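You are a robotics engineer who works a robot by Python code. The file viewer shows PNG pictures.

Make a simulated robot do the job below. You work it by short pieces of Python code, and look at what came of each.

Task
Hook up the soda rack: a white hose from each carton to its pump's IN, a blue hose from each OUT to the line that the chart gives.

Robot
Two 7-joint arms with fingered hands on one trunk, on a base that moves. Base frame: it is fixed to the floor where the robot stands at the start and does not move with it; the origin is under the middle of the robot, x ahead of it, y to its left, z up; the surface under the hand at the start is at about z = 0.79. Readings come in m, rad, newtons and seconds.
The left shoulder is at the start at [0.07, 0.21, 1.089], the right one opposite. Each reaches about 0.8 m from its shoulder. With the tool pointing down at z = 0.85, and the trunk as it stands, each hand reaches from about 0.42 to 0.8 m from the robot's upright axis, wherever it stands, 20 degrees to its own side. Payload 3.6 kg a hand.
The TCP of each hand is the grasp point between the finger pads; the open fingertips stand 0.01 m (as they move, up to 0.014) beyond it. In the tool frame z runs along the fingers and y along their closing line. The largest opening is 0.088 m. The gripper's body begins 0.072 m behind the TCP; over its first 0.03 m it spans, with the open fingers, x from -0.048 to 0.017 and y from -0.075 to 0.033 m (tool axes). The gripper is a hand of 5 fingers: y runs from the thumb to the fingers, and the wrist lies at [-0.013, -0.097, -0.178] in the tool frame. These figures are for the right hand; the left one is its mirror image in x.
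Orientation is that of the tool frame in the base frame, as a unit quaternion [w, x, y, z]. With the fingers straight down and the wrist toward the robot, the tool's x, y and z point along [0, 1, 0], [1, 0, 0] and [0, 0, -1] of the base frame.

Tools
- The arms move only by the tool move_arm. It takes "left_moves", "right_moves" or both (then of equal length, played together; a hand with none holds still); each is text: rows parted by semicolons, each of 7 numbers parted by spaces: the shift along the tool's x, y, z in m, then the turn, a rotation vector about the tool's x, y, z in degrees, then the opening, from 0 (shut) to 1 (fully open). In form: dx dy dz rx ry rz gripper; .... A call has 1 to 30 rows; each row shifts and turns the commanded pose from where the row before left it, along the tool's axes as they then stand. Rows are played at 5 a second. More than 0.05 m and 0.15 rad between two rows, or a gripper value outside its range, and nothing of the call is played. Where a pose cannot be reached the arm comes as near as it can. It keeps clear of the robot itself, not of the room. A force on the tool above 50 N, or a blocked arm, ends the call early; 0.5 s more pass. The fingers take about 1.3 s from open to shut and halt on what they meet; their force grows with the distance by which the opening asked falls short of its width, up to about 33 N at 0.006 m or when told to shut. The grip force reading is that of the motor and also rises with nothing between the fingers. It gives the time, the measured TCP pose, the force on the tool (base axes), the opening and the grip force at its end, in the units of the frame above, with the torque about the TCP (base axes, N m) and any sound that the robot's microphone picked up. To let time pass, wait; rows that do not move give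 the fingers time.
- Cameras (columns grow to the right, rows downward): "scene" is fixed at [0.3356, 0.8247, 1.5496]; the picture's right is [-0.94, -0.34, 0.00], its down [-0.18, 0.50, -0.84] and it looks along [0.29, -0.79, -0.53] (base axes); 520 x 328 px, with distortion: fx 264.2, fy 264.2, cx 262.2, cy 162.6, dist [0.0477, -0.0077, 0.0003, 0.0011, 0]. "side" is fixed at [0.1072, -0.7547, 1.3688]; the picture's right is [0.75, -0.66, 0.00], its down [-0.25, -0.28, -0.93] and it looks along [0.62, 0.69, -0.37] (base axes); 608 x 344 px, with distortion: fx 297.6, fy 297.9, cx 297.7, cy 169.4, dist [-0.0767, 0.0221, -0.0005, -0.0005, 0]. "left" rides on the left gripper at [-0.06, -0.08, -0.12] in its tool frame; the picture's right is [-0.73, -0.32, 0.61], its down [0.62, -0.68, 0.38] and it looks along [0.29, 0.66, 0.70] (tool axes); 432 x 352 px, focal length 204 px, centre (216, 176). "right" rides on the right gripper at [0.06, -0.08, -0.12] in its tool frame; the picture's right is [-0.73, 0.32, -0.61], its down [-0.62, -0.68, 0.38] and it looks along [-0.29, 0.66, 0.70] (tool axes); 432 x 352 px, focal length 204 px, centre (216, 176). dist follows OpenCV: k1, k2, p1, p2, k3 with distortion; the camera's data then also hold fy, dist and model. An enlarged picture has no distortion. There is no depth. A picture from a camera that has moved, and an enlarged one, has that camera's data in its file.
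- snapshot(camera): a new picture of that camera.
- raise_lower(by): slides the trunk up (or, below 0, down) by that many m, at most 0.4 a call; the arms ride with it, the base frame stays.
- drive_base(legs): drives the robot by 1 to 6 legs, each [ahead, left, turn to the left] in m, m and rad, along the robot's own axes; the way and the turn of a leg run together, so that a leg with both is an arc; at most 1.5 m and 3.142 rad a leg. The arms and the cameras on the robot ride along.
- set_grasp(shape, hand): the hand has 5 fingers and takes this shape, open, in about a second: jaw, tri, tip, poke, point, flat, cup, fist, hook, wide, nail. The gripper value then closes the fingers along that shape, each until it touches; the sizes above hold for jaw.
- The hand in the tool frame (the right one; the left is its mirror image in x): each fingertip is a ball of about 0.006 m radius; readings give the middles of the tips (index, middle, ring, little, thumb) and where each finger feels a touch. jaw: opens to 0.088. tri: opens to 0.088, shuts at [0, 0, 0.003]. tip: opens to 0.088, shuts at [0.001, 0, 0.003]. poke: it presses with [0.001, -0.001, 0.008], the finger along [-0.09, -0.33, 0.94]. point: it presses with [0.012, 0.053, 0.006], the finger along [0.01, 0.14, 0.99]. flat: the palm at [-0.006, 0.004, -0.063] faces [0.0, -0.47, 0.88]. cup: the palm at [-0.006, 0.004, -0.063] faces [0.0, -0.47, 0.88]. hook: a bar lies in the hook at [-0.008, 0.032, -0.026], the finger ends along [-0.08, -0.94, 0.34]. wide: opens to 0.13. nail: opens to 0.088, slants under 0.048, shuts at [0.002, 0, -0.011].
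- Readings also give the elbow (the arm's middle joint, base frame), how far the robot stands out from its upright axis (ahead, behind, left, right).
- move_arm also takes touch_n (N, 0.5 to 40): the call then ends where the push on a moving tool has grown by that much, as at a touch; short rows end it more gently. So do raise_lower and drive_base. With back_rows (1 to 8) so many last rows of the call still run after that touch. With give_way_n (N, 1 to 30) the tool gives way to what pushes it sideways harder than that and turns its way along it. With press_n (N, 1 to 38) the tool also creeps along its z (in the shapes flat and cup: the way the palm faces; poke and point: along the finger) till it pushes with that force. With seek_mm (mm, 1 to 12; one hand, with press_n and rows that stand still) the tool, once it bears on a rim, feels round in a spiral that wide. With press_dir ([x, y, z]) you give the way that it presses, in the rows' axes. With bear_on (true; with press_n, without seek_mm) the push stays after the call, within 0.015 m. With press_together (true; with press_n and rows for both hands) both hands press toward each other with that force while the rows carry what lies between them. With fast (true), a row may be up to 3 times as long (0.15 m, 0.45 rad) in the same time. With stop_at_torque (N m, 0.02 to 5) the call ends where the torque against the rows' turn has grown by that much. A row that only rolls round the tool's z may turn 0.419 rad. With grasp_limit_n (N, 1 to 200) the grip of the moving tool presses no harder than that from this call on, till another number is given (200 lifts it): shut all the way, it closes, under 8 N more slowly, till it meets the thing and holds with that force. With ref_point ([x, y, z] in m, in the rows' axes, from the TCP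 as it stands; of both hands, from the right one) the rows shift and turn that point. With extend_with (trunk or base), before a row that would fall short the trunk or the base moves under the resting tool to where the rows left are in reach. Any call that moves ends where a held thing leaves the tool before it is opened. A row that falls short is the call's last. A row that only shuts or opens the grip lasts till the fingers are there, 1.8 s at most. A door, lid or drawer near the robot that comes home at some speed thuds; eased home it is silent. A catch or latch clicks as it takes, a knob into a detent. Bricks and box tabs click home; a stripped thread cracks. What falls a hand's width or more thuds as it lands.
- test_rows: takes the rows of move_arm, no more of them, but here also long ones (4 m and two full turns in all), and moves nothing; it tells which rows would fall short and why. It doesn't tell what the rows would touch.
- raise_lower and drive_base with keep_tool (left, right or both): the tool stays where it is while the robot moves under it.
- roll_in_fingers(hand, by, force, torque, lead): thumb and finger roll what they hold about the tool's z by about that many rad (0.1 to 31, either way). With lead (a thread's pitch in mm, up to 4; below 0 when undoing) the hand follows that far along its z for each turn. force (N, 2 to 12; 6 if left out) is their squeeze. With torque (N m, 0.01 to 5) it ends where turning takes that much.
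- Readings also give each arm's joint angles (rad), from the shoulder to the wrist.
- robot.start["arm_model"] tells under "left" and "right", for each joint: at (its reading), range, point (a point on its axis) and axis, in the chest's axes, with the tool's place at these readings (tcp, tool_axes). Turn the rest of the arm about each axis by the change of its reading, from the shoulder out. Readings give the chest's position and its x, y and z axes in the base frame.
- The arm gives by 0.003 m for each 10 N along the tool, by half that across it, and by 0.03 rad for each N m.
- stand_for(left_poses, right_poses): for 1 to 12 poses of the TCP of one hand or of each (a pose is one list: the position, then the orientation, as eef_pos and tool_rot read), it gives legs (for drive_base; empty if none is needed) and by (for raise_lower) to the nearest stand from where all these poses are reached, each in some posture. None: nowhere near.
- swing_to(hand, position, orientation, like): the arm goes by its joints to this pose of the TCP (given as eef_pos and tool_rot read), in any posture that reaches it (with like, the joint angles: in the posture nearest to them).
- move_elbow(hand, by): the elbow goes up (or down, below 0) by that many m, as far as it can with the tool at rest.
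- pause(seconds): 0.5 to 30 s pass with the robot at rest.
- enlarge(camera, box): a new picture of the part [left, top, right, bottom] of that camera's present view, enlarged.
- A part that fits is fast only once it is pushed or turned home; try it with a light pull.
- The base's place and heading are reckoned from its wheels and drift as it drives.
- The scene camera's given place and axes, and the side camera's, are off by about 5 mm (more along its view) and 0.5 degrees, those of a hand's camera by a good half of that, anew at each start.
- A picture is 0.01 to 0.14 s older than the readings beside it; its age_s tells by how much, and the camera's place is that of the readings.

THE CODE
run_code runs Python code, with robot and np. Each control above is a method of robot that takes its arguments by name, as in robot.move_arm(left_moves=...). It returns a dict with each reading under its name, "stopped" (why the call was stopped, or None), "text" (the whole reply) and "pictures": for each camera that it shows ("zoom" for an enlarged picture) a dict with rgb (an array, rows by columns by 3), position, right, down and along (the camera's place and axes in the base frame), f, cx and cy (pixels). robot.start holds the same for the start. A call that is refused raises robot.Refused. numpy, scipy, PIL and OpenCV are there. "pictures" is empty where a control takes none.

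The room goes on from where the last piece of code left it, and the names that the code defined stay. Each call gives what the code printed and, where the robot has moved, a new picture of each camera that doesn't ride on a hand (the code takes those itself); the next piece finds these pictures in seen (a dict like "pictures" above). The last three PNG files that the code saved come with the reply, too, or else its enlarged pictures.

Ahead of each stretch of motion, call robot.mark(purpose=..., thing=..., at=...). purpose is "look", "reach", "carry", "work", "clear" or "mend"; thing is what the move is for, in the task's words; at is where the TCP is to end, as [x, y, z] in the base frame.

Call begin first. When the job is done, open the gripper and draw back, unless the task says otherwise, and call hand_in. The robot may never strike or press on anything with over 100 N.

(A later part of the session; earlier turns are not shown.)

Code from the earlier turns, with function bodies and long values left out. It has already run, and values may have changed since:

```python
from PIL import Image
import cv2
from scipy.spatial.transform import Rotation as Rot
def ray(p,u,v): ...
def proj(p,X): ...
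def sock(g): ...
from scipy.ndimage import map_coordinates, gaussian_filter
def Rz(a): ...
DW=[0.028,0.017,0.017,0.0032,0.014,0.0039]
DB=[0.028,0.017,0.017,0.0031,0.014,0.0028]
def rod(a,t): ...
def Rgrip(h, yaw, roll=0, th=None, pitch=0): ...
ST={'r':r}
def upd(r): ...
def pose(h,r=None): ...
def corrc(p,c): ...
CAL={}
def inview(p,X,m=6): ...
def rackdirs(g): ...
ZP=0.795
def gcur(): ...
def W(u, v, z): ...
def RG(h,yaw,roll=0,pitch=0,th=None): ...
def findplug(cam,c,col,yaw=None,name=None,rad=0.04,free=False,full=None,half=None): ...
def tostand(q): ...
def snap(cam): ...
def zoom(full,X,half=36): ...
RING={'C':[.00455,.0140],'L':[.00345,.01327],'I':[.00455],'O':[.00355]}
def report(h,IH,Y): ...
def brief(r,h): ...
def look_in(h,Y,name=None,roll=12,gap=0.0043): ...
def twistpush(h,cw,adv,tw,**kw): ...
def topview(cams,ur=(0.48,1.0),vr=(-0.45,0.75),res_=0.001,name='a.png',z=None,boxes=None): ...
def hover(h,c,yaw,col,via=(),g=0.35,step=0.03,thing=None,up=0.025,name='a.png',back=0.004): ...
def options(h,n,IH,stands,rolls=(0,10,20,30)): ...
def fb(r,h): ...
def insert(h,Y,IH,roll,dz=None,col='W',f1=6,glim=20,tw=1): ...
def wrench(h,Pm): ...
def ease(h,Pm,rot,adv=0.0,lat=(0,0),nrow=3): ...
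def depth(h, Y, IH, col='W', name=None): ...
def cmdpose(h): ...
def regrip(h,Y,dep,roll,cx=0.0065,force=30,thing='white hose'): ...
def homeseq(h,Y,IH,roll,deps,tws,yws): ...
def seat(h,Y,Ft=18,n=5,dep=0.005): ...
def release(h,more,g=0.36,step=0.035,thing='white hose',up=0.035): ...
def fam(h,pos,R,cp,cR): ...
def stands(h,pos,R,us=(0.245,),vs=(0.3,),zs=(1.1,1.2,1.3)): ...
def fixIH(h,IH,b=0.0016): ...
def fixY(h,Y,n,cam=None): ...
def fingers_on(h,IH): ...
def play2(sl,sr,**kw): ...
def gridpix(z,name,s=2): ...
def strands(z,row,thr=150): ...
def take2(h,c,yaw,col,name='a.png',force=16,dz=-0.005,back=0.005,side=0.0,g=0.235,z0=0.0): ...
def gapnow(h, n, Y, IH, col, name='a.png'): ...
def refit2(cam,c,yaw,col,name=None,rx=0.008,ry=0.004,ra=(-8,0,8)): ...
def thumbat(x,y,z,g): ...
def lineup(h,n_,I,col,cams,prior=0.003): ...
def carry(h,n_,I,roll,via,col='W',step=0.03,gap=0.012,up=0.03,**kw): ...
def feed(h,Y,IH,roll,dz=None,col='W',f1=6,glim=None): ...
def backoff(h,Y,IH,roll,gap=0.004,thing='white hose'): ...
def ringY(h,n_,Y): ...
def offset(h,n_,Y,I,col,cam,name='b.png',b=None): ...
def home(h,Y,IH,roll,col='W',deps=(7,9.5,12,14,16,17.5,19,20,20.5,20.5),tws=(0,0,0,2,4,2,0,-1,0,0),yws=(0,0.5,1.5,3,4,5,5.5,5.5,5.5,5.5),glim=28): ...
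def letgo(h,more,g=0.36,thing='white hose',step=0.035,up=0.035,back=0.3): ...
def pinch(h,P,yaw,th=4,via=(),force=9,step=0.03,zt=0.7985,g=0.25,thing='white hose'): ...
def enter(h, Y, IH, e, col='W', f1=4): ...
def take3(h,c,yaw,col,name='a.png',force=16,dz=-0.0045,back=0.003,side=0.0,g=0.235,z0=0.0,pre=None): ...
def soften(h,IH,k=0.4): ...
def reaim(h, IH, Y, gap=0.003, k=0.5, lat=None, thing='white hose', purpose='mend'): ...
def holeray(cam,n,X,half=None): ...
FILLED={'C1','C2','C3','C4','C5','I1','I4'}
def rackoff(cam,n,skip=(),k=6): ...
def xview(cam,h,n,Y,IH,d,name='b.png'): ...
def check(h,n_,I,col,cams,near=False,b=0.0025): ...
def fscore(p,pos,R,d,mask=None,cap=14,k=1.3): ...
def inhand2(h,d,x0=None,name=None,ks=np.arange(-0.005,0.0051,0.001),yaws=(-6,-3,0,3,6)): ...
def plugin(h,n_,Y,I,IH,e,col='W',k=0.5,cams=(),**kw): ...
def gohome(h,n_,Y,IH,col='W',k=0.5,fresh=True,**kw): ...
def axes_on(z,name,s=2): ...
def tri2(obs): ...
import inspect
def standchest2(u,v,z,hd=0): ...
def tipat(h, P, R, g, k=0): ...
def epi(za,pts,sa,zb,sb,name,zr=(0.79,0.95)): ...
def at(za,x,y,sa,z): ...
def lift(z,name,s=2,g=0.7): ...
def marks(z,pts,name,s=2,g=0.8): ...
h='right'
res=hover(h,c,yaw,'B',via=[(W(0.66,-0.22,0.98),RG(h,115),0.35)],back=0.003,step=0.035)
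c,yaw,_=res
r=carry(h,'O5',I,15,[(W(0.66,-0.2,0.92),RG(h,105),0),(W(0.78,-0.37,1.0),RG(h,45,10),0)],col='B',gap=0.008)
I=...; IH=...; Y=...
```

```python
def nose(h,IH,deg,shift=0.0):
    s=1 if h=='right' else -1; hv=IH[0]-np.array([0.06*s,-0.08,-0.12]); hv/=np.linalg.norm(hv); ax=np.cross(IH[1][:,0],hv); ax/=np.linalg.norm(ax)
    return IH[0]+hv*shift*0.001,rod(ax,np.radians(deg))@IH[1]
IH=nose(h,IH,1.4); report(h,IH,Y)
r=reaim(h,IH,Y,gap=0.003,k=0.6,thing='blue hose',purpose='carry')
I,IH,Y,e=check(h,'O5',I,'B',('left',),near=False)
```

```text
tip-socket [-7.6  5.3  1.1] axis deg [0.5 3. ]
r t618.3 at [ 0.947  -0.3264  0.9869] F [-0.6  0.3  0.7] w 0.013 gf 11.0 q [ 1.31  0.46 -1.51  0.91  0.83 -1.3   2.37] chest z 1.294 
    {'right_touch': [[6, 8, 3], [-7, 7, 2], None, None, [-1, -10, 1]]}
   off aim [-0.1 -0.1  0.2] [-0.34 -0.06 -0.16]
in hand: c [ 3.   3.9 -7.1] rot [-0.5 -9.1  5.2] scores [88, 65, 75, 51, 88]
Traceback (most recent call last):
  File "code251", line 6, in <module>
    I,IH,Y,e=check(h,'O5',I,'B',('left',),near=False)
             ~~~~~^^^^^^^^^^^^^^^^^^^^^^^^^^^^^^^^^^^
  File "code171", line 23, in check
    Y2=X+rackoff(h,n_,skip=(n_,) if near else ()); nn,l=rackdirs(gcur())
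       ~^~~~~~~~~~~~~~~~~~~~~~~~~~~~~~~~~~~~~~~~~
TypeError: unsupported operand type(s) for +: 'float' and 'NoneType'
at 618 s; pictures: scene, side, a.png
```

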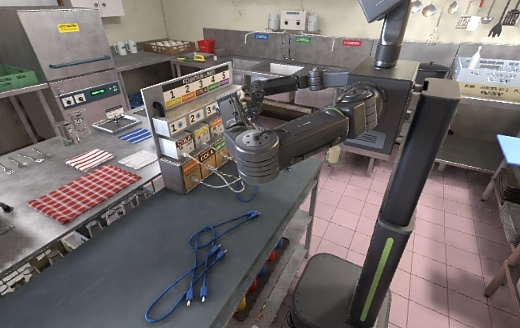

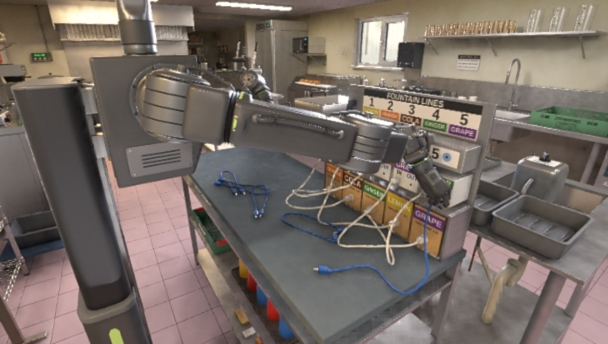

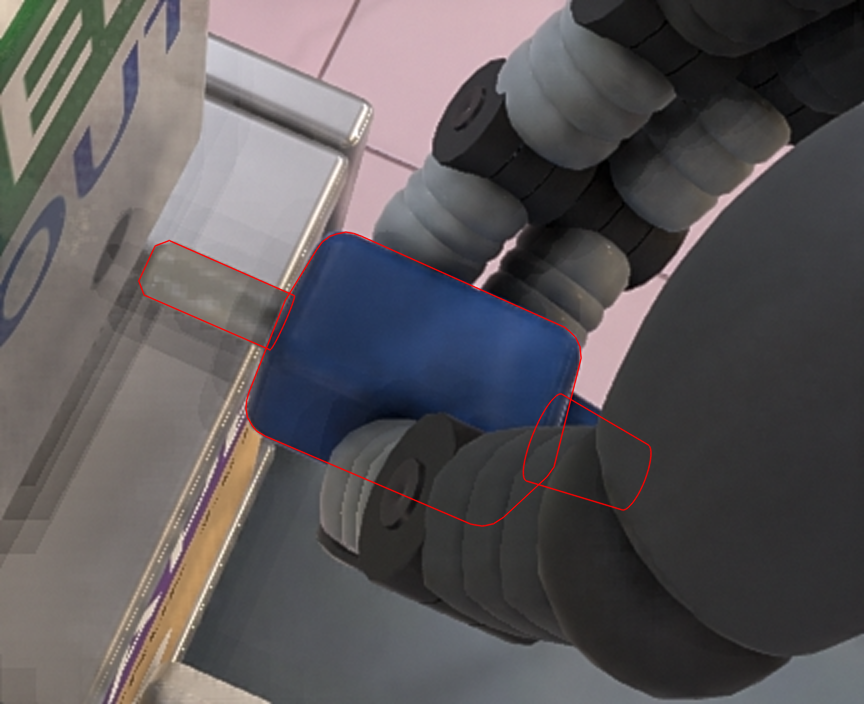

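```python
src=inspect.getsource(check).replace("def check(h,n_,I,col,cams,near=False,b=0.0025):","def check(h,n_,I,col,cams,near=False,b=0.0025,Y0=None):").replace("Y2=X+rackoff(h,n_,skip=(n_,) if near else ()); nn,l","o_=rackoff(h,n_,skip=(n_,) if near else ()); Y2=X+o_ if o_ is not None else (X if Y0 is None else Y0); nn,l")
exec(src)
I,IH,Y,e=check(h,'O5',I,'B',('left',),near=False,Y0=Y)
def stretch(name,out,box=None,lo=2,hi=98):
    A=np.array(Image.open(name)).astype(float); B=A if box is None else A[box[1]:box[3],box[0]:box[2]]; a,b=np.percentile(B,lo),np.percentile(B,hi); Image.fromarray(np.clip((A-a)/(b-a)*255,0,255).astype(np.uint8)).save(out)
stretch('b.png','c.png',(200,180,430,380),10,99)
```

```text
in hand: c [ 3.   3.8 -7.2] rot [-0.7 -8.4  4.7] scores [88, 65, 74, 50, 87]
   rack left ['O5', 'O4', 'L5'] [0.4 0.4 0.1] res 0.7
xview left shift -2.0 nose down 4.0 tip sd 0.6 score 40 median 27
   tips in plug frame (index,middle,thumb) [[3.5, -15.7, 4.2], [-9.4, -15.1, -0.1], [-1.9, 9.3, 3.1]]
tip-socket [-1.8  3.   0.9] axis deg [1.  3.7]
at 618 s; pictures: a.png, b.png, c.png
```

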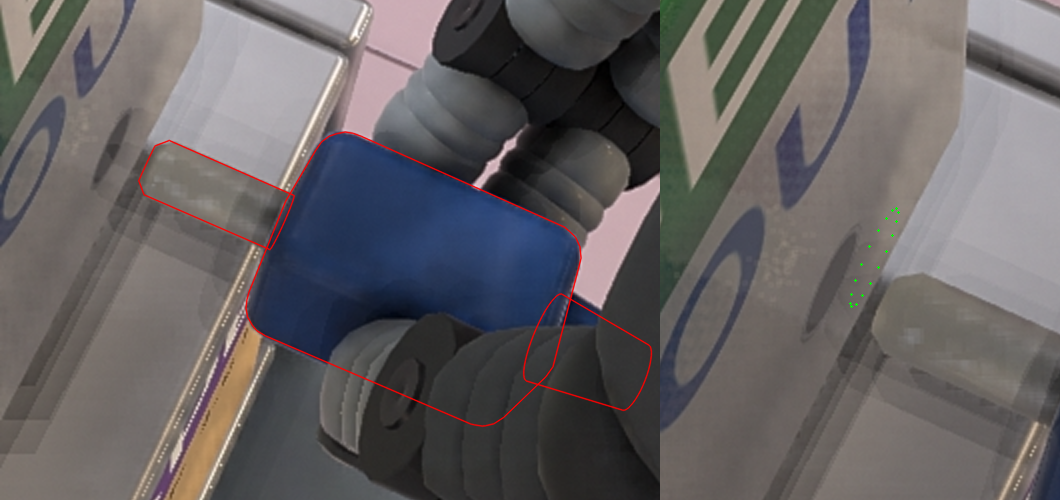

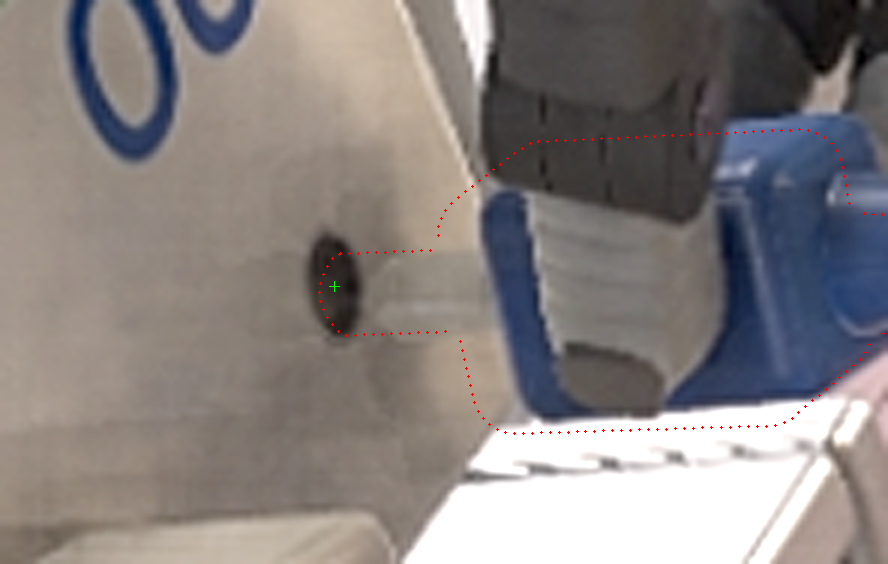

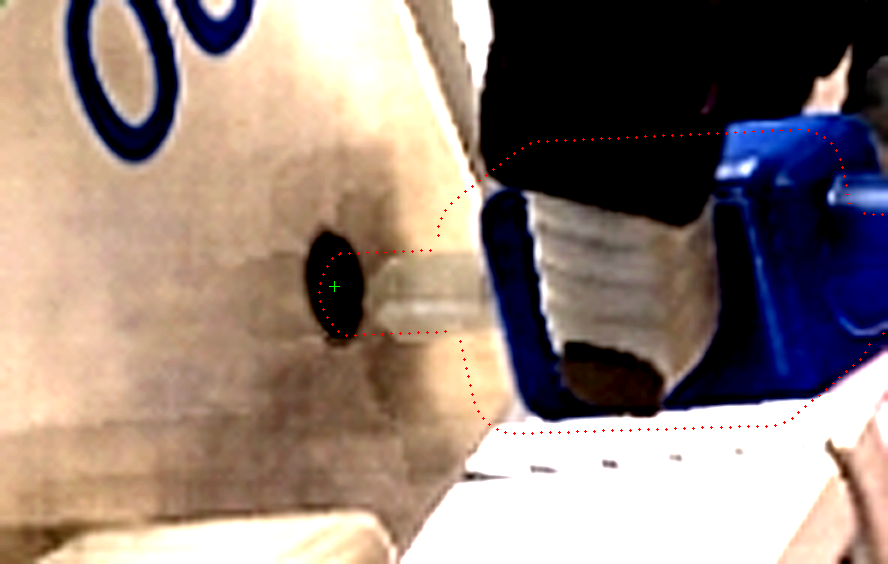

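```python
p,R=pose(h); tips=np.array(ST['r']['right_fingertips']); P=p+tips@R.T
raw=robot.snapshot(camera='right'); print({k:v for k,v in raw['pictures']['right'].items() if k!='rgb'}); print(raw['text'][:600]); print(p,R.round(3))
z=zoom(snap('right'),p,60); marks(z,[P[0],P[1],P[4],sock(gcur())['O5']],'a.png')
marks(snap('right'),[sock(gcur())[k] for k in('O5','I5','C5','O4','I4','L5')],'b.png')
```

```text
{'position': array([ 0.893 , -0.4122,  1.1342]), 'right': array([-0.965 , -0.2077,  0.1603]), 'down': array([-0.2583,  0.8596, -0.4408]), 'along': array([-0.0462, -0.4668, -0.8831]), 'f': 203.6, 'cx': 216.0, 'cy': 176.0, 'age_s': 0.127}
taken
[ 0.8809 -0.4601  0.9869] [[ 0.875 -0.167  0.455]
 [-0.25  -0.96   0.128]
 [ 0.416 -0.226 -0.881]]
at 618 s; pictures: a.png, b.png
```

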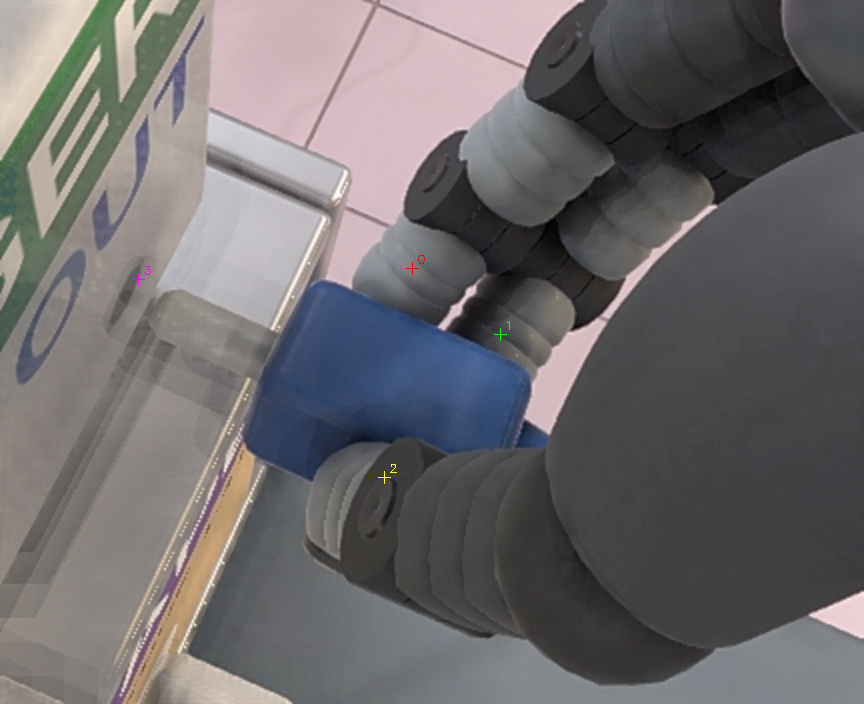

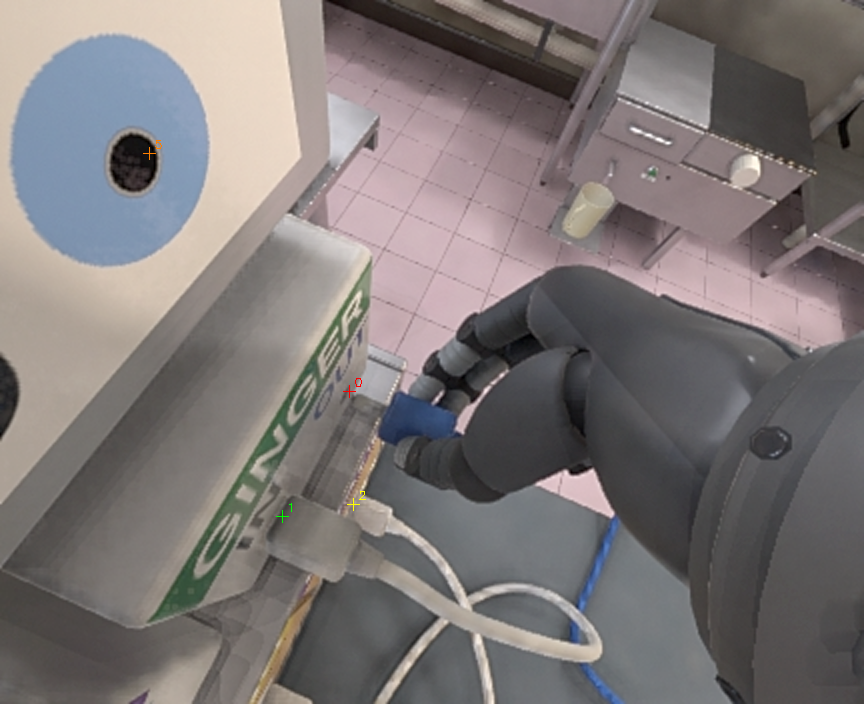

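```python
def settle(t=0.5):
    return upd(robot.pause(seconds=t))
r=settle(); brief(r,h)
I,IH,Y,e=check(h,'O5',(Rgrip(h,0).T@np.array([0.0016,0.0015,-0.004]),Rgrip(h,0).T),'B',('left',),near=False,Y0=Y)
stretch('b.png','c.png',(200,180,430,380),10,99)
```

```text
r t618.8 at [ 0.947  -0.3265  0.987 ] F [-0.3  0.3  0.1] w 0.013 gf 11.2 q [ 1.31  0.46 -1.51  0.91  0.83 -1.3   2.37] chest z 1.294 
    {'right_touch': [[6, 7, 3], [-7, 8, 3], None, None, [-2, -10, 2]]}
in hand: c [ 2.6  6.  -3.7] rot [-3.1 -1.3  0.2] scores [69, 68, 58, 44, 82]
   rack left ['O5', 'O4', 'L5'] [0.5 0.4 0. ] res 0.6
xview left shift 1.2 nose down -4.5 tip sd 0.8 score 42 median 28
   tips in plug frame (index,middle,thumb) [[3.9, -16.4, 2.6], [-9.0, -15.7, -1.6], [-1.6, 8.6, 2.6]]
tip-socket [-2.1  3.1  2.1] axis deg [0.7 4. ]
at 619 s; pictures: scene, side, a.png, b.png, c.png
```

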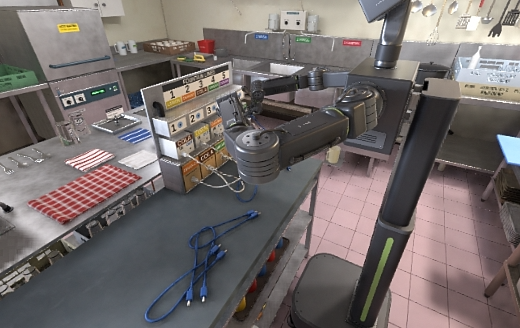

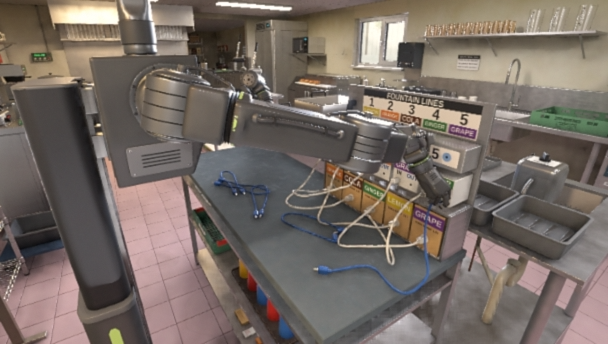

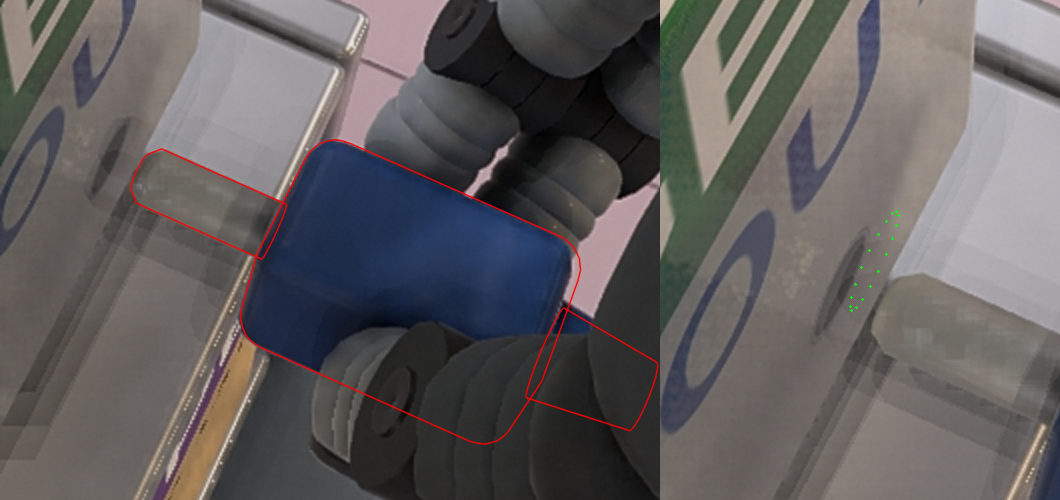

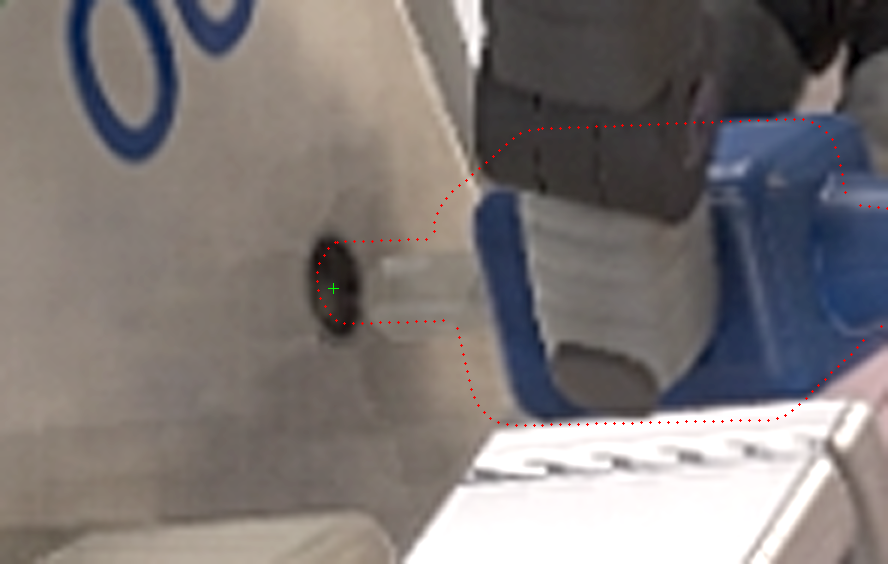

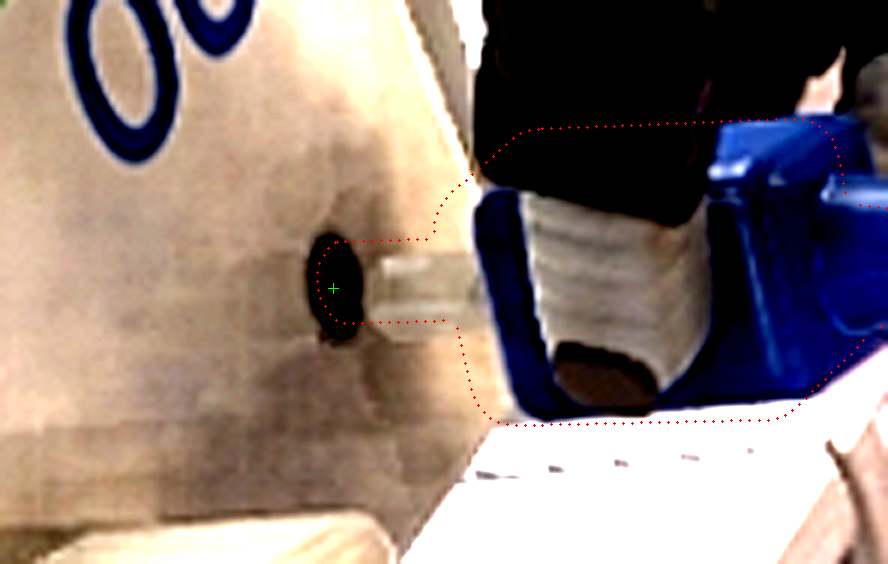

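```python
def camtool(h,pic,r):
    p,R=pose(h,r); A=np.c_[pic['right'],pic['down'],pic['along']]; return R.T@(np.array(pic['position'])-p),R.T@A
for hh in('right','left'):
    t0,A0=camtool(hh,robot.start['pictures'][hh],robot.start); print(hh,'start',(t0*1000).round(1),A0.T.round(4).tolist())
    for k in range(2):
        raw=robot.snapshot(camera=hh); t1,A1=camtool(hh,raw['pictures'][hh],ST['r']); print('   now',(t1*1000).round(1),np.degrees(Rot.from_matrix(A0.T@A1).as_rotvec()).round(2),[k for k in raw if k!='pictures'])
    raw=robot.enlarge(camera=hh,box=[180,150,252,208]); t1,A1=camtool(hh,raw['pictures']['zoom'],ST['r']); print('   zoom',(t1*1000).round(1),np.degrees(Rot.from_matrix(A0.T@A1).as_rotvec()).round(2))
    if hh in ST['r'].get('pictures',{}): t1,A1=camtool(hh,ST['r']['pictures'][hh],ST['r']); print('   with move',(t1*1000).round(1))
print(CAL)
```

```text
right start [  59.1  -79.1 -120.6] [[-0.7269, 0.3222, -0.6064], [-0.6226, -0.6818, 0.3841], [-0.2897, 0.6567, 0.6962]]
   now [  59.8  -81.4 -118.2] [-0.05 -0.03 -0.11] ['stopped', 'text', 'taken']
   now [  59.8  -81.4 -118.2] [-0.05 -0.03 -0.11] ['stopped', 'text', 'taken']
   zoom [  59.8  -81.4 -118.2] [-0.05 -0.03 -0.11]
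left start [ -59.4  -79.8 -120.8] [[-0.7253, -0.3233, 0.6079], [0.6235, -0.6826, 0.3811], [0.2918, 0.6554, 0.6966]]
   now [ -58.7  -81.8 -119.1] [0.17 0.02 0.02] ['stopped', 'text', 'taken']
   now [ -58.7  -81.8 -119.1] [0.17 0.02 0.02] ['stopped', 'text', 'taken']
   zoom [ -58.7  -81.8 -119.1] [0.17 0.02 0.02]
{'scene': array([-0.0003, -0.002 , -0.0014,  0.002 ,  0.0009, -0.0042]), 'side': array([-0.0024,  0.0006, -0.0013,  0.0061, -0.0011, -0.0016]), 'left': array([ 0.0011, -0.002 , -0.0072, -0.0014, -0.002 ,  0.0072]), 'right': array([-0.0022,  0.0019, -0.0075, -0.0057,  0.0017, -0.0075])}
at 619 s; pictures: 2447_zoom.png, 2450_zoom.png
```

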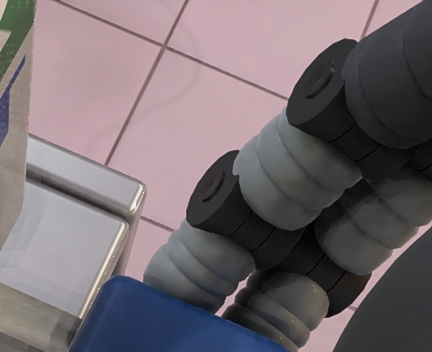

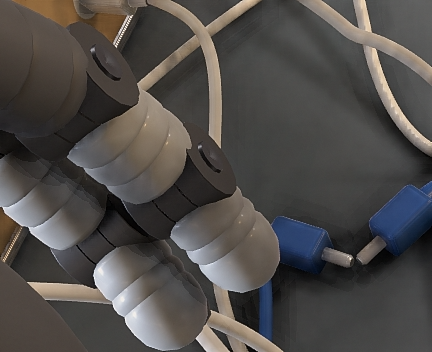

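```python
Ar=camtool('right',robot.start['pictures']['right'],robot.start)[1]; Al=camtool('left',robot.start['pictures']['left'],robot.start)[1]
al=np.array([-0.29,0.656,0.6966]); 
def meanrot(*As): return Rot.from_matrix(np.array(As)).mean().as_matrix()
Ar2=camtool('right',robot.snapshot(camera='right')['pictures']['right'],ST['r'])[1]; Al2=camtool('left',robot.snapshot(camera='left')['pictures']['left'],ST['r'])[1]
Mx=np.diag([-1.,1,1]); mir=lambda A:Mx@A@Mx
CAMR={'right':meanrot(Ar,Ar2,mir(Al),mir(Al2))}; CAMR['left']=mir(CAMR['right']); print(CAMR['right'].T.round(4),[np.degrees(Rot.from_matrix(CAMR['right'].T@A).magnitude()).round(2) for A in(Ar,Ar2,mir(Al),mir(Al2))])
def wrapc(p,cam):
    raw=p
    if cam in CAMR:
        t,R=pose(cam); p=dict(p); pos=t+R@np.array([0.06 if cam=='right' else -0.06,-0.08,-0.12])
        if np.linalg.norm(pos-np.array(raw['position']))>0.008: print('WARNING: stale tool reading',cam)
        else: p['position']=pos; p['right'],p['down'],p['along']=(R@CAMR[cam]).T
    q=corrc(p,CAL[cam]); q['raw']=raw; q['cam']=cam; return tostand(q)
def holeoff(cam,n,X,rng=0.004,ex=None):
    # dark hole of socket n: its offset across the line of sight; ex(uv)->True where hidden
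    full=snap(cam)
    if not inview(full,X,3): return None
    dist=np.linalg.norm(X-full['position']); z=zoom(full,X,int(np.clip(full['f']*0.012/dist,36 if cam in CAMR else full['rgb'].shape[1]/13,100))); nn,l=rackdirs(gcur()); r0=RING[n[0]][0]
    G=gaussian_filter(z['rgb'].astype(float).mean(2),0.7); a=np.linspace(0,2*np.pi,48,endpoint=False); ring=proj(z,X+r0*(np.cos(a)[:,None]*l+np.sin(a)[:,None]*np.array([0,0,1.]))); c=ring.mean(0)
    tg=np.roll(ring,-1,0)-np.roll(ring,1,0); w=np.linalg.norm(tg,axis=1); nr=np.c_[tg[:,1],-tg[:,0]]/w[:,None]; nr*=np.sign(((ring-c)*nr).sum(1))[:,None]; px=z['f']*0.001/dist; k=max(1.2,0.22*px); w=w/w.mean()+0.7
    def sc(d):
        d=np.atleast_2d(d); o=ring[None]+d[:,None]+nr*k; i=ring[None]+d[:,None]-nr*k; f=lambda q:map_coordinates(G,[q[...,1].ravel(),q[...,0].ravel()],order=1,mode='nearest').reshape(q.shape[:2])
        go,gi=f(o),f(i); return (np.clip((go-gi)/(go+gi+8),-0.1,0.25)*w).mean(1)/w.mean()
    R_=rng*1000*px; g=np.arange(-R_,R_,0.7); D=np.stack(np.meshgrid(g,g),-1).reshape(-1,2); s=sc(D); d=D[s.argmax()]
    g=np.arange(-2.5,2.51,0.1); D=d+np.stack(np.meshgrid(g,g),-1).reshape(-1,2); s=sc(D); ww=np.exp((s-s.max())/(0.03*abs(s.max()))); d=(D*ww[:,None]).sum(0)/ww.sum()
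    o,dv=ray(z,*(proj(z,X)+d)); return o+dv*((X-o)@dv)-X,float(s.max())
for cam in('right','left'):
    for n in('O5','L5','O4'):
        o=holeoff(cam,n,sock(gcur())[n]); print(cam,n,None if o is None else ((Rz(-gcur()[2])@o[0]*1000).round(2),round(o[1],3)))
def check(h,n_,I,col,cams,near=False,b=0.0025,Y0=None):
    d=DW if col=='W' else DB; I=inhand2(h,d,x0=I,name='a.png',ks=np.arange(-0.003,0.0031,0.001)); p,R=pose(h); X=sock(gcur())[n_]; nn,l=rackdirs(gcur())
    o_=rackoff(h,n_,skip=(n_,)); Y2=X+o_ if o_ is not None else (X if Y0 is None else Y0)
    if not near:
        q=holeoff(h,n_,Y2); print('   own hole',(Rz(-gcur()[2])@q[0]*1000).round(1),round(q[1],3))
        if q[1]>0.045: Y2=Y2+q[0]
    z=zoom(snap(h),Y2,36); a=np.linspace(0,2*np.pi,18,endpoint=False); uv=proj(z,Y2+RING[n_[0]][0]*(np.cos(a)[:,None]*l+np.sin(a)[:,None]*np.array([0,0,1.]))); im=cv2.resize(z['rgb'].astype(np.uint8),None,fx=2,fy=2,interpolation=cv2.INTER_CUBIC)
    for q in np.round(uv*2+0.5).astype(int): cv2.circle(im,tuple(map(int,q)),1,(0,255,0),-1)
    A=np.array(Image.open('a.png')); x0=200 if h=='left' else 0; Image.fromarray(np.hstack([A[100:600,x0:x0+660],im[100:600,230:630]])).save('a.png')
    good=[k for k in [xview(cam,h,n_,Y2,I,d,nm) for cam,nm in zip(cams,('b.png','c.png'))] if k is not None]
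    for g_ in good[1:]: report(h,g_,Y2)
    IH=good[0] if good else fixIH(h,I,b); fingers_on(h,IH)
    if len(cams)==1: stretch('b.png','c.png',(200,180,640,380),12,99)
    return I,IH,Y2,report(h,IH,Y2)
I,IH,Y,e=check(h,'O5',(Rgrip(h,0).T@np.array([0.0016,0.0015,-0.004]),Rgrip(h,0).T),'B',('left',))
```

```text
[[-0.7258  0.3233 -0.6072]
 [-0.6237 -0.6817  0.3826]
 [-0.2902  0.6563  0.6964]] [np.float64(0.11), np.float64(0.05), np.float64(0.11), np.float64(0.09)]
right O5 (array([-0.55, -0.33,  0.  ]), 0.13)
right L5 (array([-0.02, -0.49,  0.33]), 0.25)
right O4 None
left O5 (array([ 0.55, -0.2 ,  1.14]), 0.25)
left L5 (array([0.51, 0.1 , 0.98]), 0.25)
left O4 (array([ 0.44, -0.36,  1.13]), 0.25)
in hand: c [ 2.4  2.9 -4.6] rot [-1.4 -3.7  1.6] scores [84, 75, 85, 84, 59]
   rack right ['L5'] [ 0.4 -1.1  0.2] res 0.0
   own hole [-1.   0.7 -0.4] 0.129
   rack left ['O5', 'O4', 'L5'] [ 1.3 -1.1  0.6] res 0.7
xview left shift 1.2 nose down 2.1 tip sd 0.8 score 48 median 32
   tips in plug frame (index,middle,thumb) [[4.4, -13.1, 4.4], [-8.2, -12.9, -0.6], [-1.8, 11.7, 3.2]]
tip-socket [-3.1 -0.5 -1.3] axis deg [-0.4  0.3]
at 619 s; pictures: a.png, b.png, c.png
```

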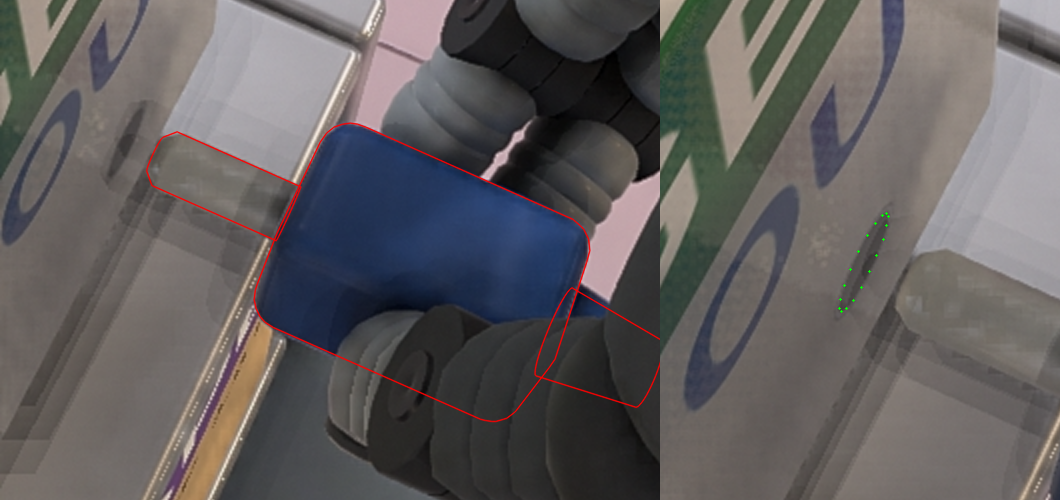

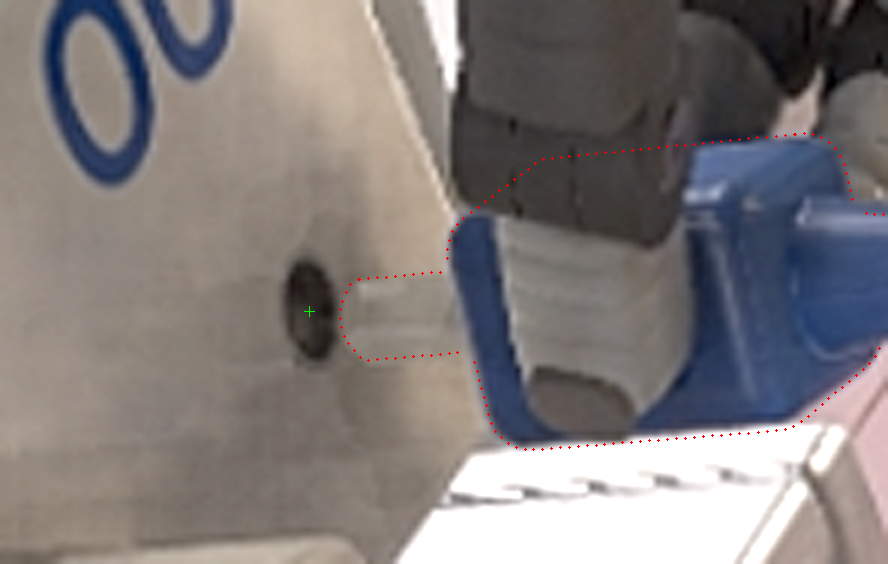

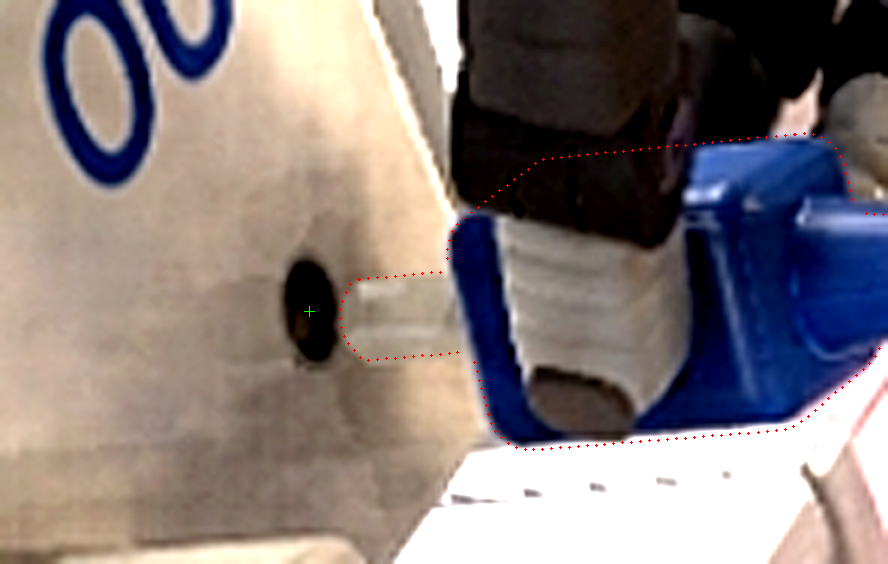

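```python
ok=plugin(h,'O5',Y,I,IH,e,'B',k=0.5)
```

```text
tip-socket [ 3.7 -0.1 -2. ] axis deg [-0.4  0.3]
   F [-1.4 -1.2 -0.2] T [ 0.01  0.01 -0.02] gf 11.7 heard None 
in hand: c [ 1.5  2.3 -5.6] rot [ 3.   6.4 -5.3] scores [69, 63, 62, 70, 76]
   rack right ['L5'] [-0.2  0.1 -0. ] res 0.0
tip-socket [ 2.  -2.7 -7.9] axis deg [-4.  -9.2]
NOT IN
at 620 s; pictures: scene, side, a.png, b.png
```

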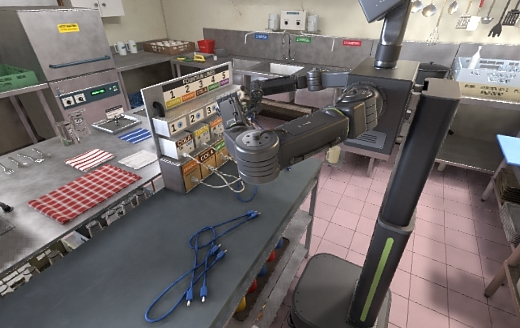

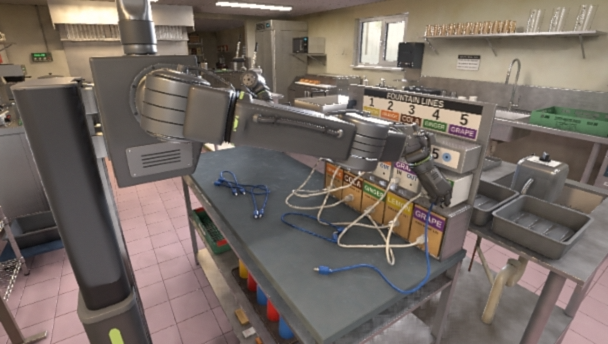

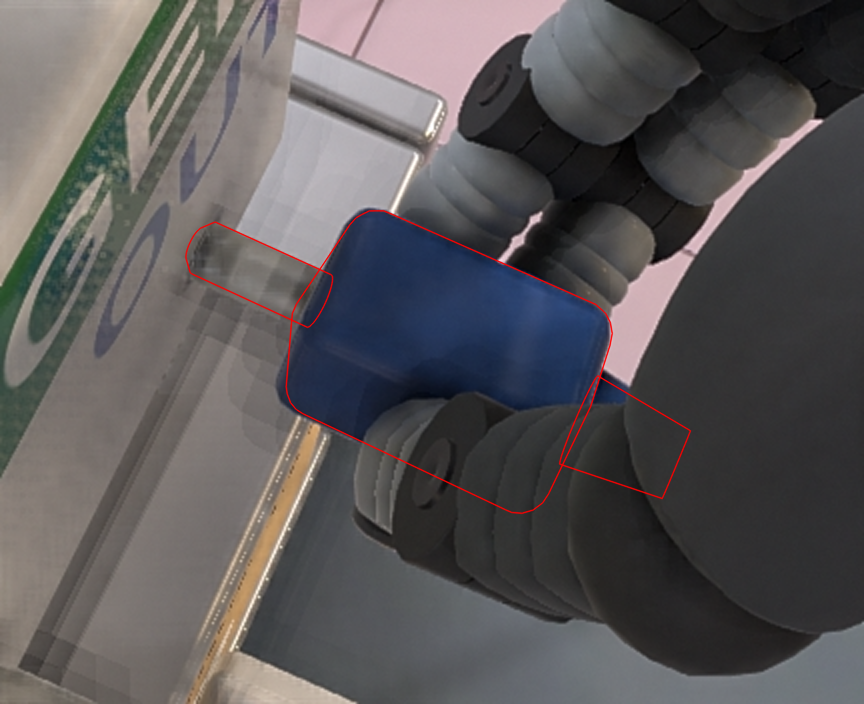

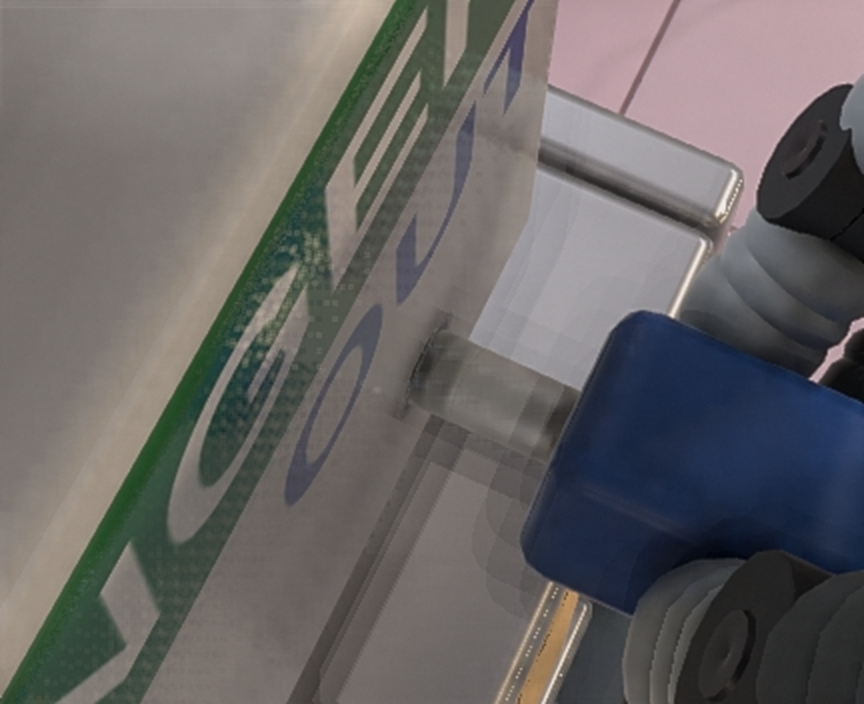

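```python
IH0=IH
z=zoom(snap('left'),Y,36); q=proj(z,Y); im=cv2.resize(z['rgb'].astype(np.uint8),None,fx=4,fy=4,interpolation=cv2.INTER_CUBIC); x,y=(q*4).astype(int); Image.fromarray(im[max(0,y-250):y+250,max(0,x-250):x+550]).save('b.png')
report(h,IH0,Y)
```

```text
tip-socket [ 3.7 -0.1 -2. ] axis deg [-0.4  0.3]
at 620 s; pictures: b.png
```

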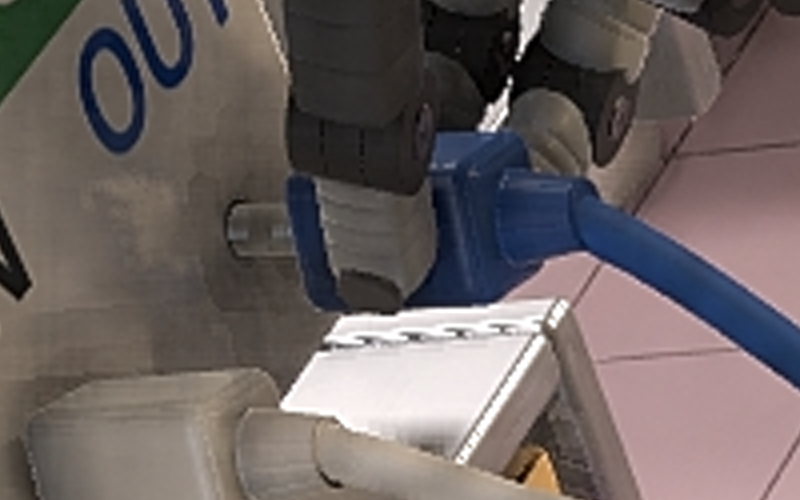

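```python
ok=gohome(h,'O5',Y,IH0,'B',k=0.5,fresh=False)
def sidelook(cam,X,name='b.png',s=4):
    full=snap(cam); z=zoom(full,X,36 if cam in CAMR else int(full['rgb'].shape[1]/13)); q=proj(z,X); im=cv2.resize(z['rgb'].astype(np.uint8),None,fx=s,fy=s,interpolation=cv2.INTER_CUBIC); x,y=(q*s).astype(int); Image.fromarray(im[max(0,y-250):y+250,max(0,x-400):x+400]).save(name)
sidelook('left',Y)
topview(['side'],ur=(0.5,0.85),vr=(-0.4,0.2),res_=0.0007,name='c.png')
```

```text
camera over by -6.6 tilt 0.0
   F [-10.2  -0.5   1.7] T [-0.    0.02  0.01] gf 27.7 heard None  t 622.5
   M [-0.005 -0.    -0.009] cam u 0.9787
   gap 1.2 side 1.1 yaw 0.2
NO SNAP
at 623 s; pictures: scene, side, a.png, b.png, c.png
```

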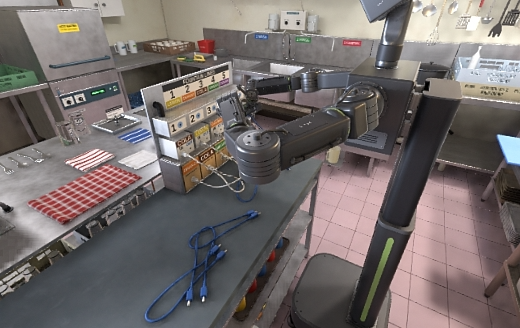

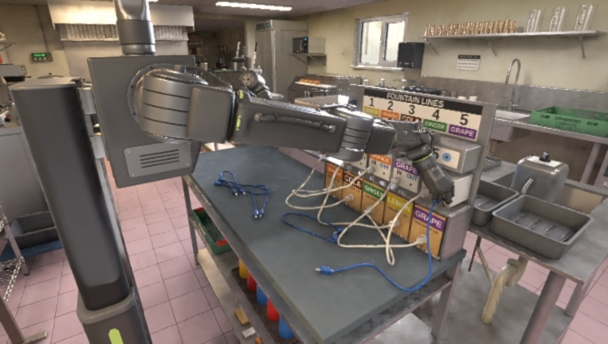

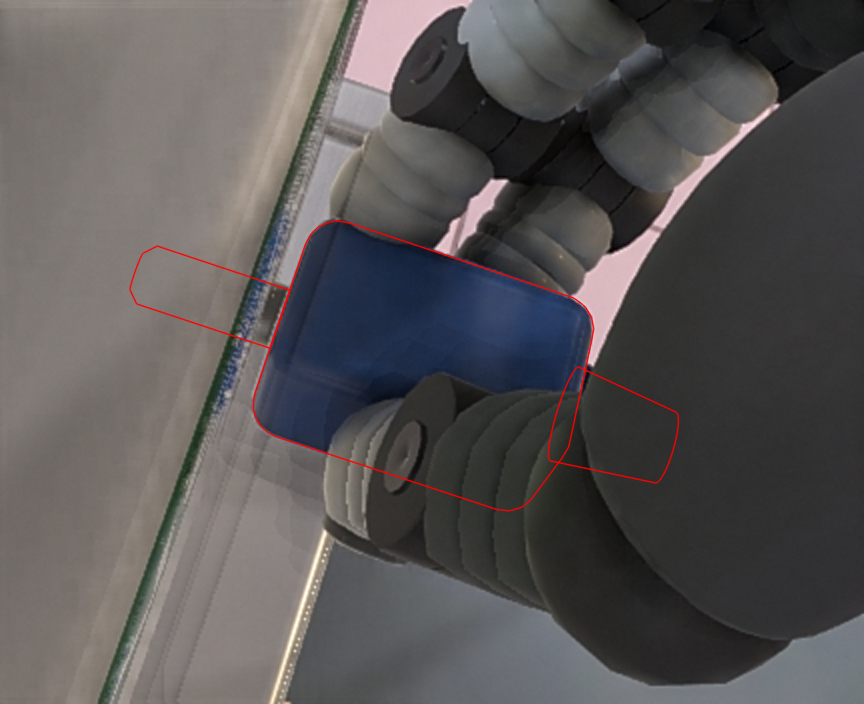

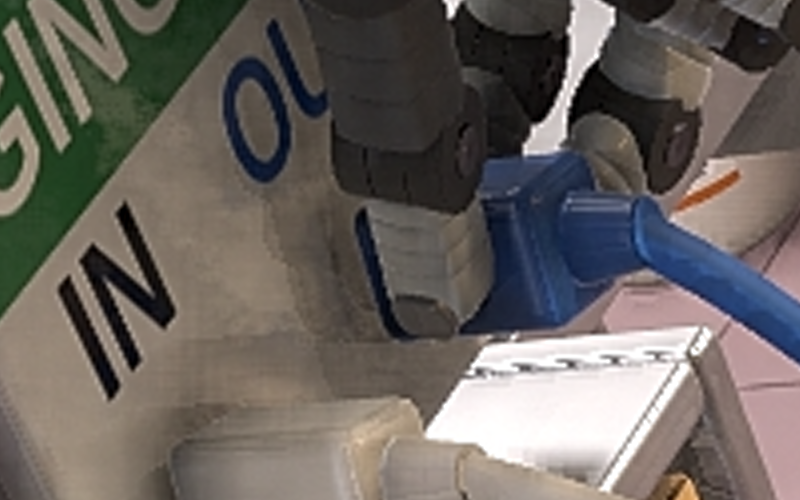

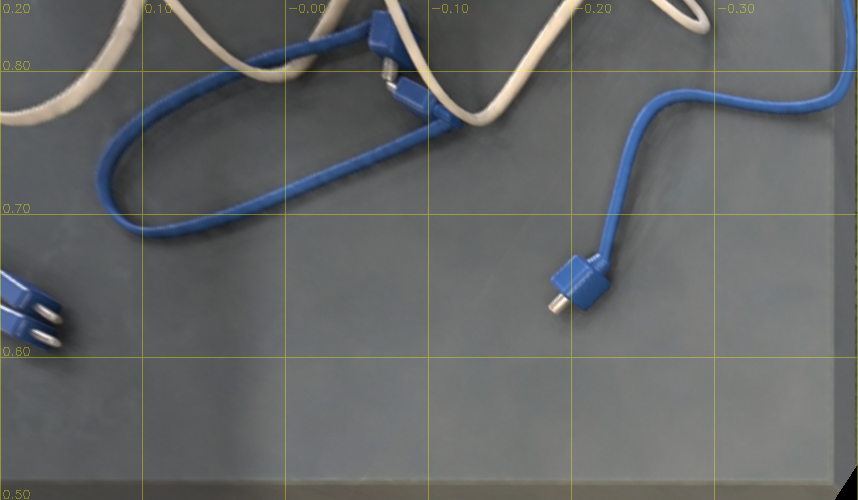

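```python
p,R=pose(h); tips=np.array(ST['r']['right_fingertips'])[[0,1,4]]; print([(Rz(-gcur()[2])@(p+R@t-Y)*1000).round(1) for t in tips]); brief(ST['r'],h)
```

```text
[array([ -9.9, -13. ,   2.3]), array([-21.1, -10.7,  -4.1]), array([-17.3,  11.8,   4.5])]
r t622.5 at [ 0.9673 -0.3255  0.9884] F [-10.2  -0.5   1.7] w 0.0109 gf 27.7 q [ 1.32  0.27 -1.48  0.55  0.85 -1.26  2.29] chest z 1.293 
    {'right_touch': [[4, 7, 2], [-9, 8, 2], None, None, [-6, -10, 1]]}
at 623 s; pictures: none, as the robot has not moved
```

```python
ok=seat(h,Y,Ft=16,n=2); print(ok)
if ok: FILLED.add('O5')
marks(zoom(snap(h),Y-rackdirs(gcur())[0]*0.016,50),[],'a.png'); sidelook('left',Y)
```

```text
F [-15.3   0.1  -1.1] M [-0.016 -0.047 -0.078] heard None [[4, 6, 2], [-11, 8, 4], None, None, [-7, -10, 1]]
F [-12.8  -1.2   1.6] M [-0.006 -0.021  0.015] heard None [[4, 6, 2], [-12, 9, 3], None, None, [-6, -9, 0]]
False
at 625 s; pictures: scene, side, a.png, b.png
```

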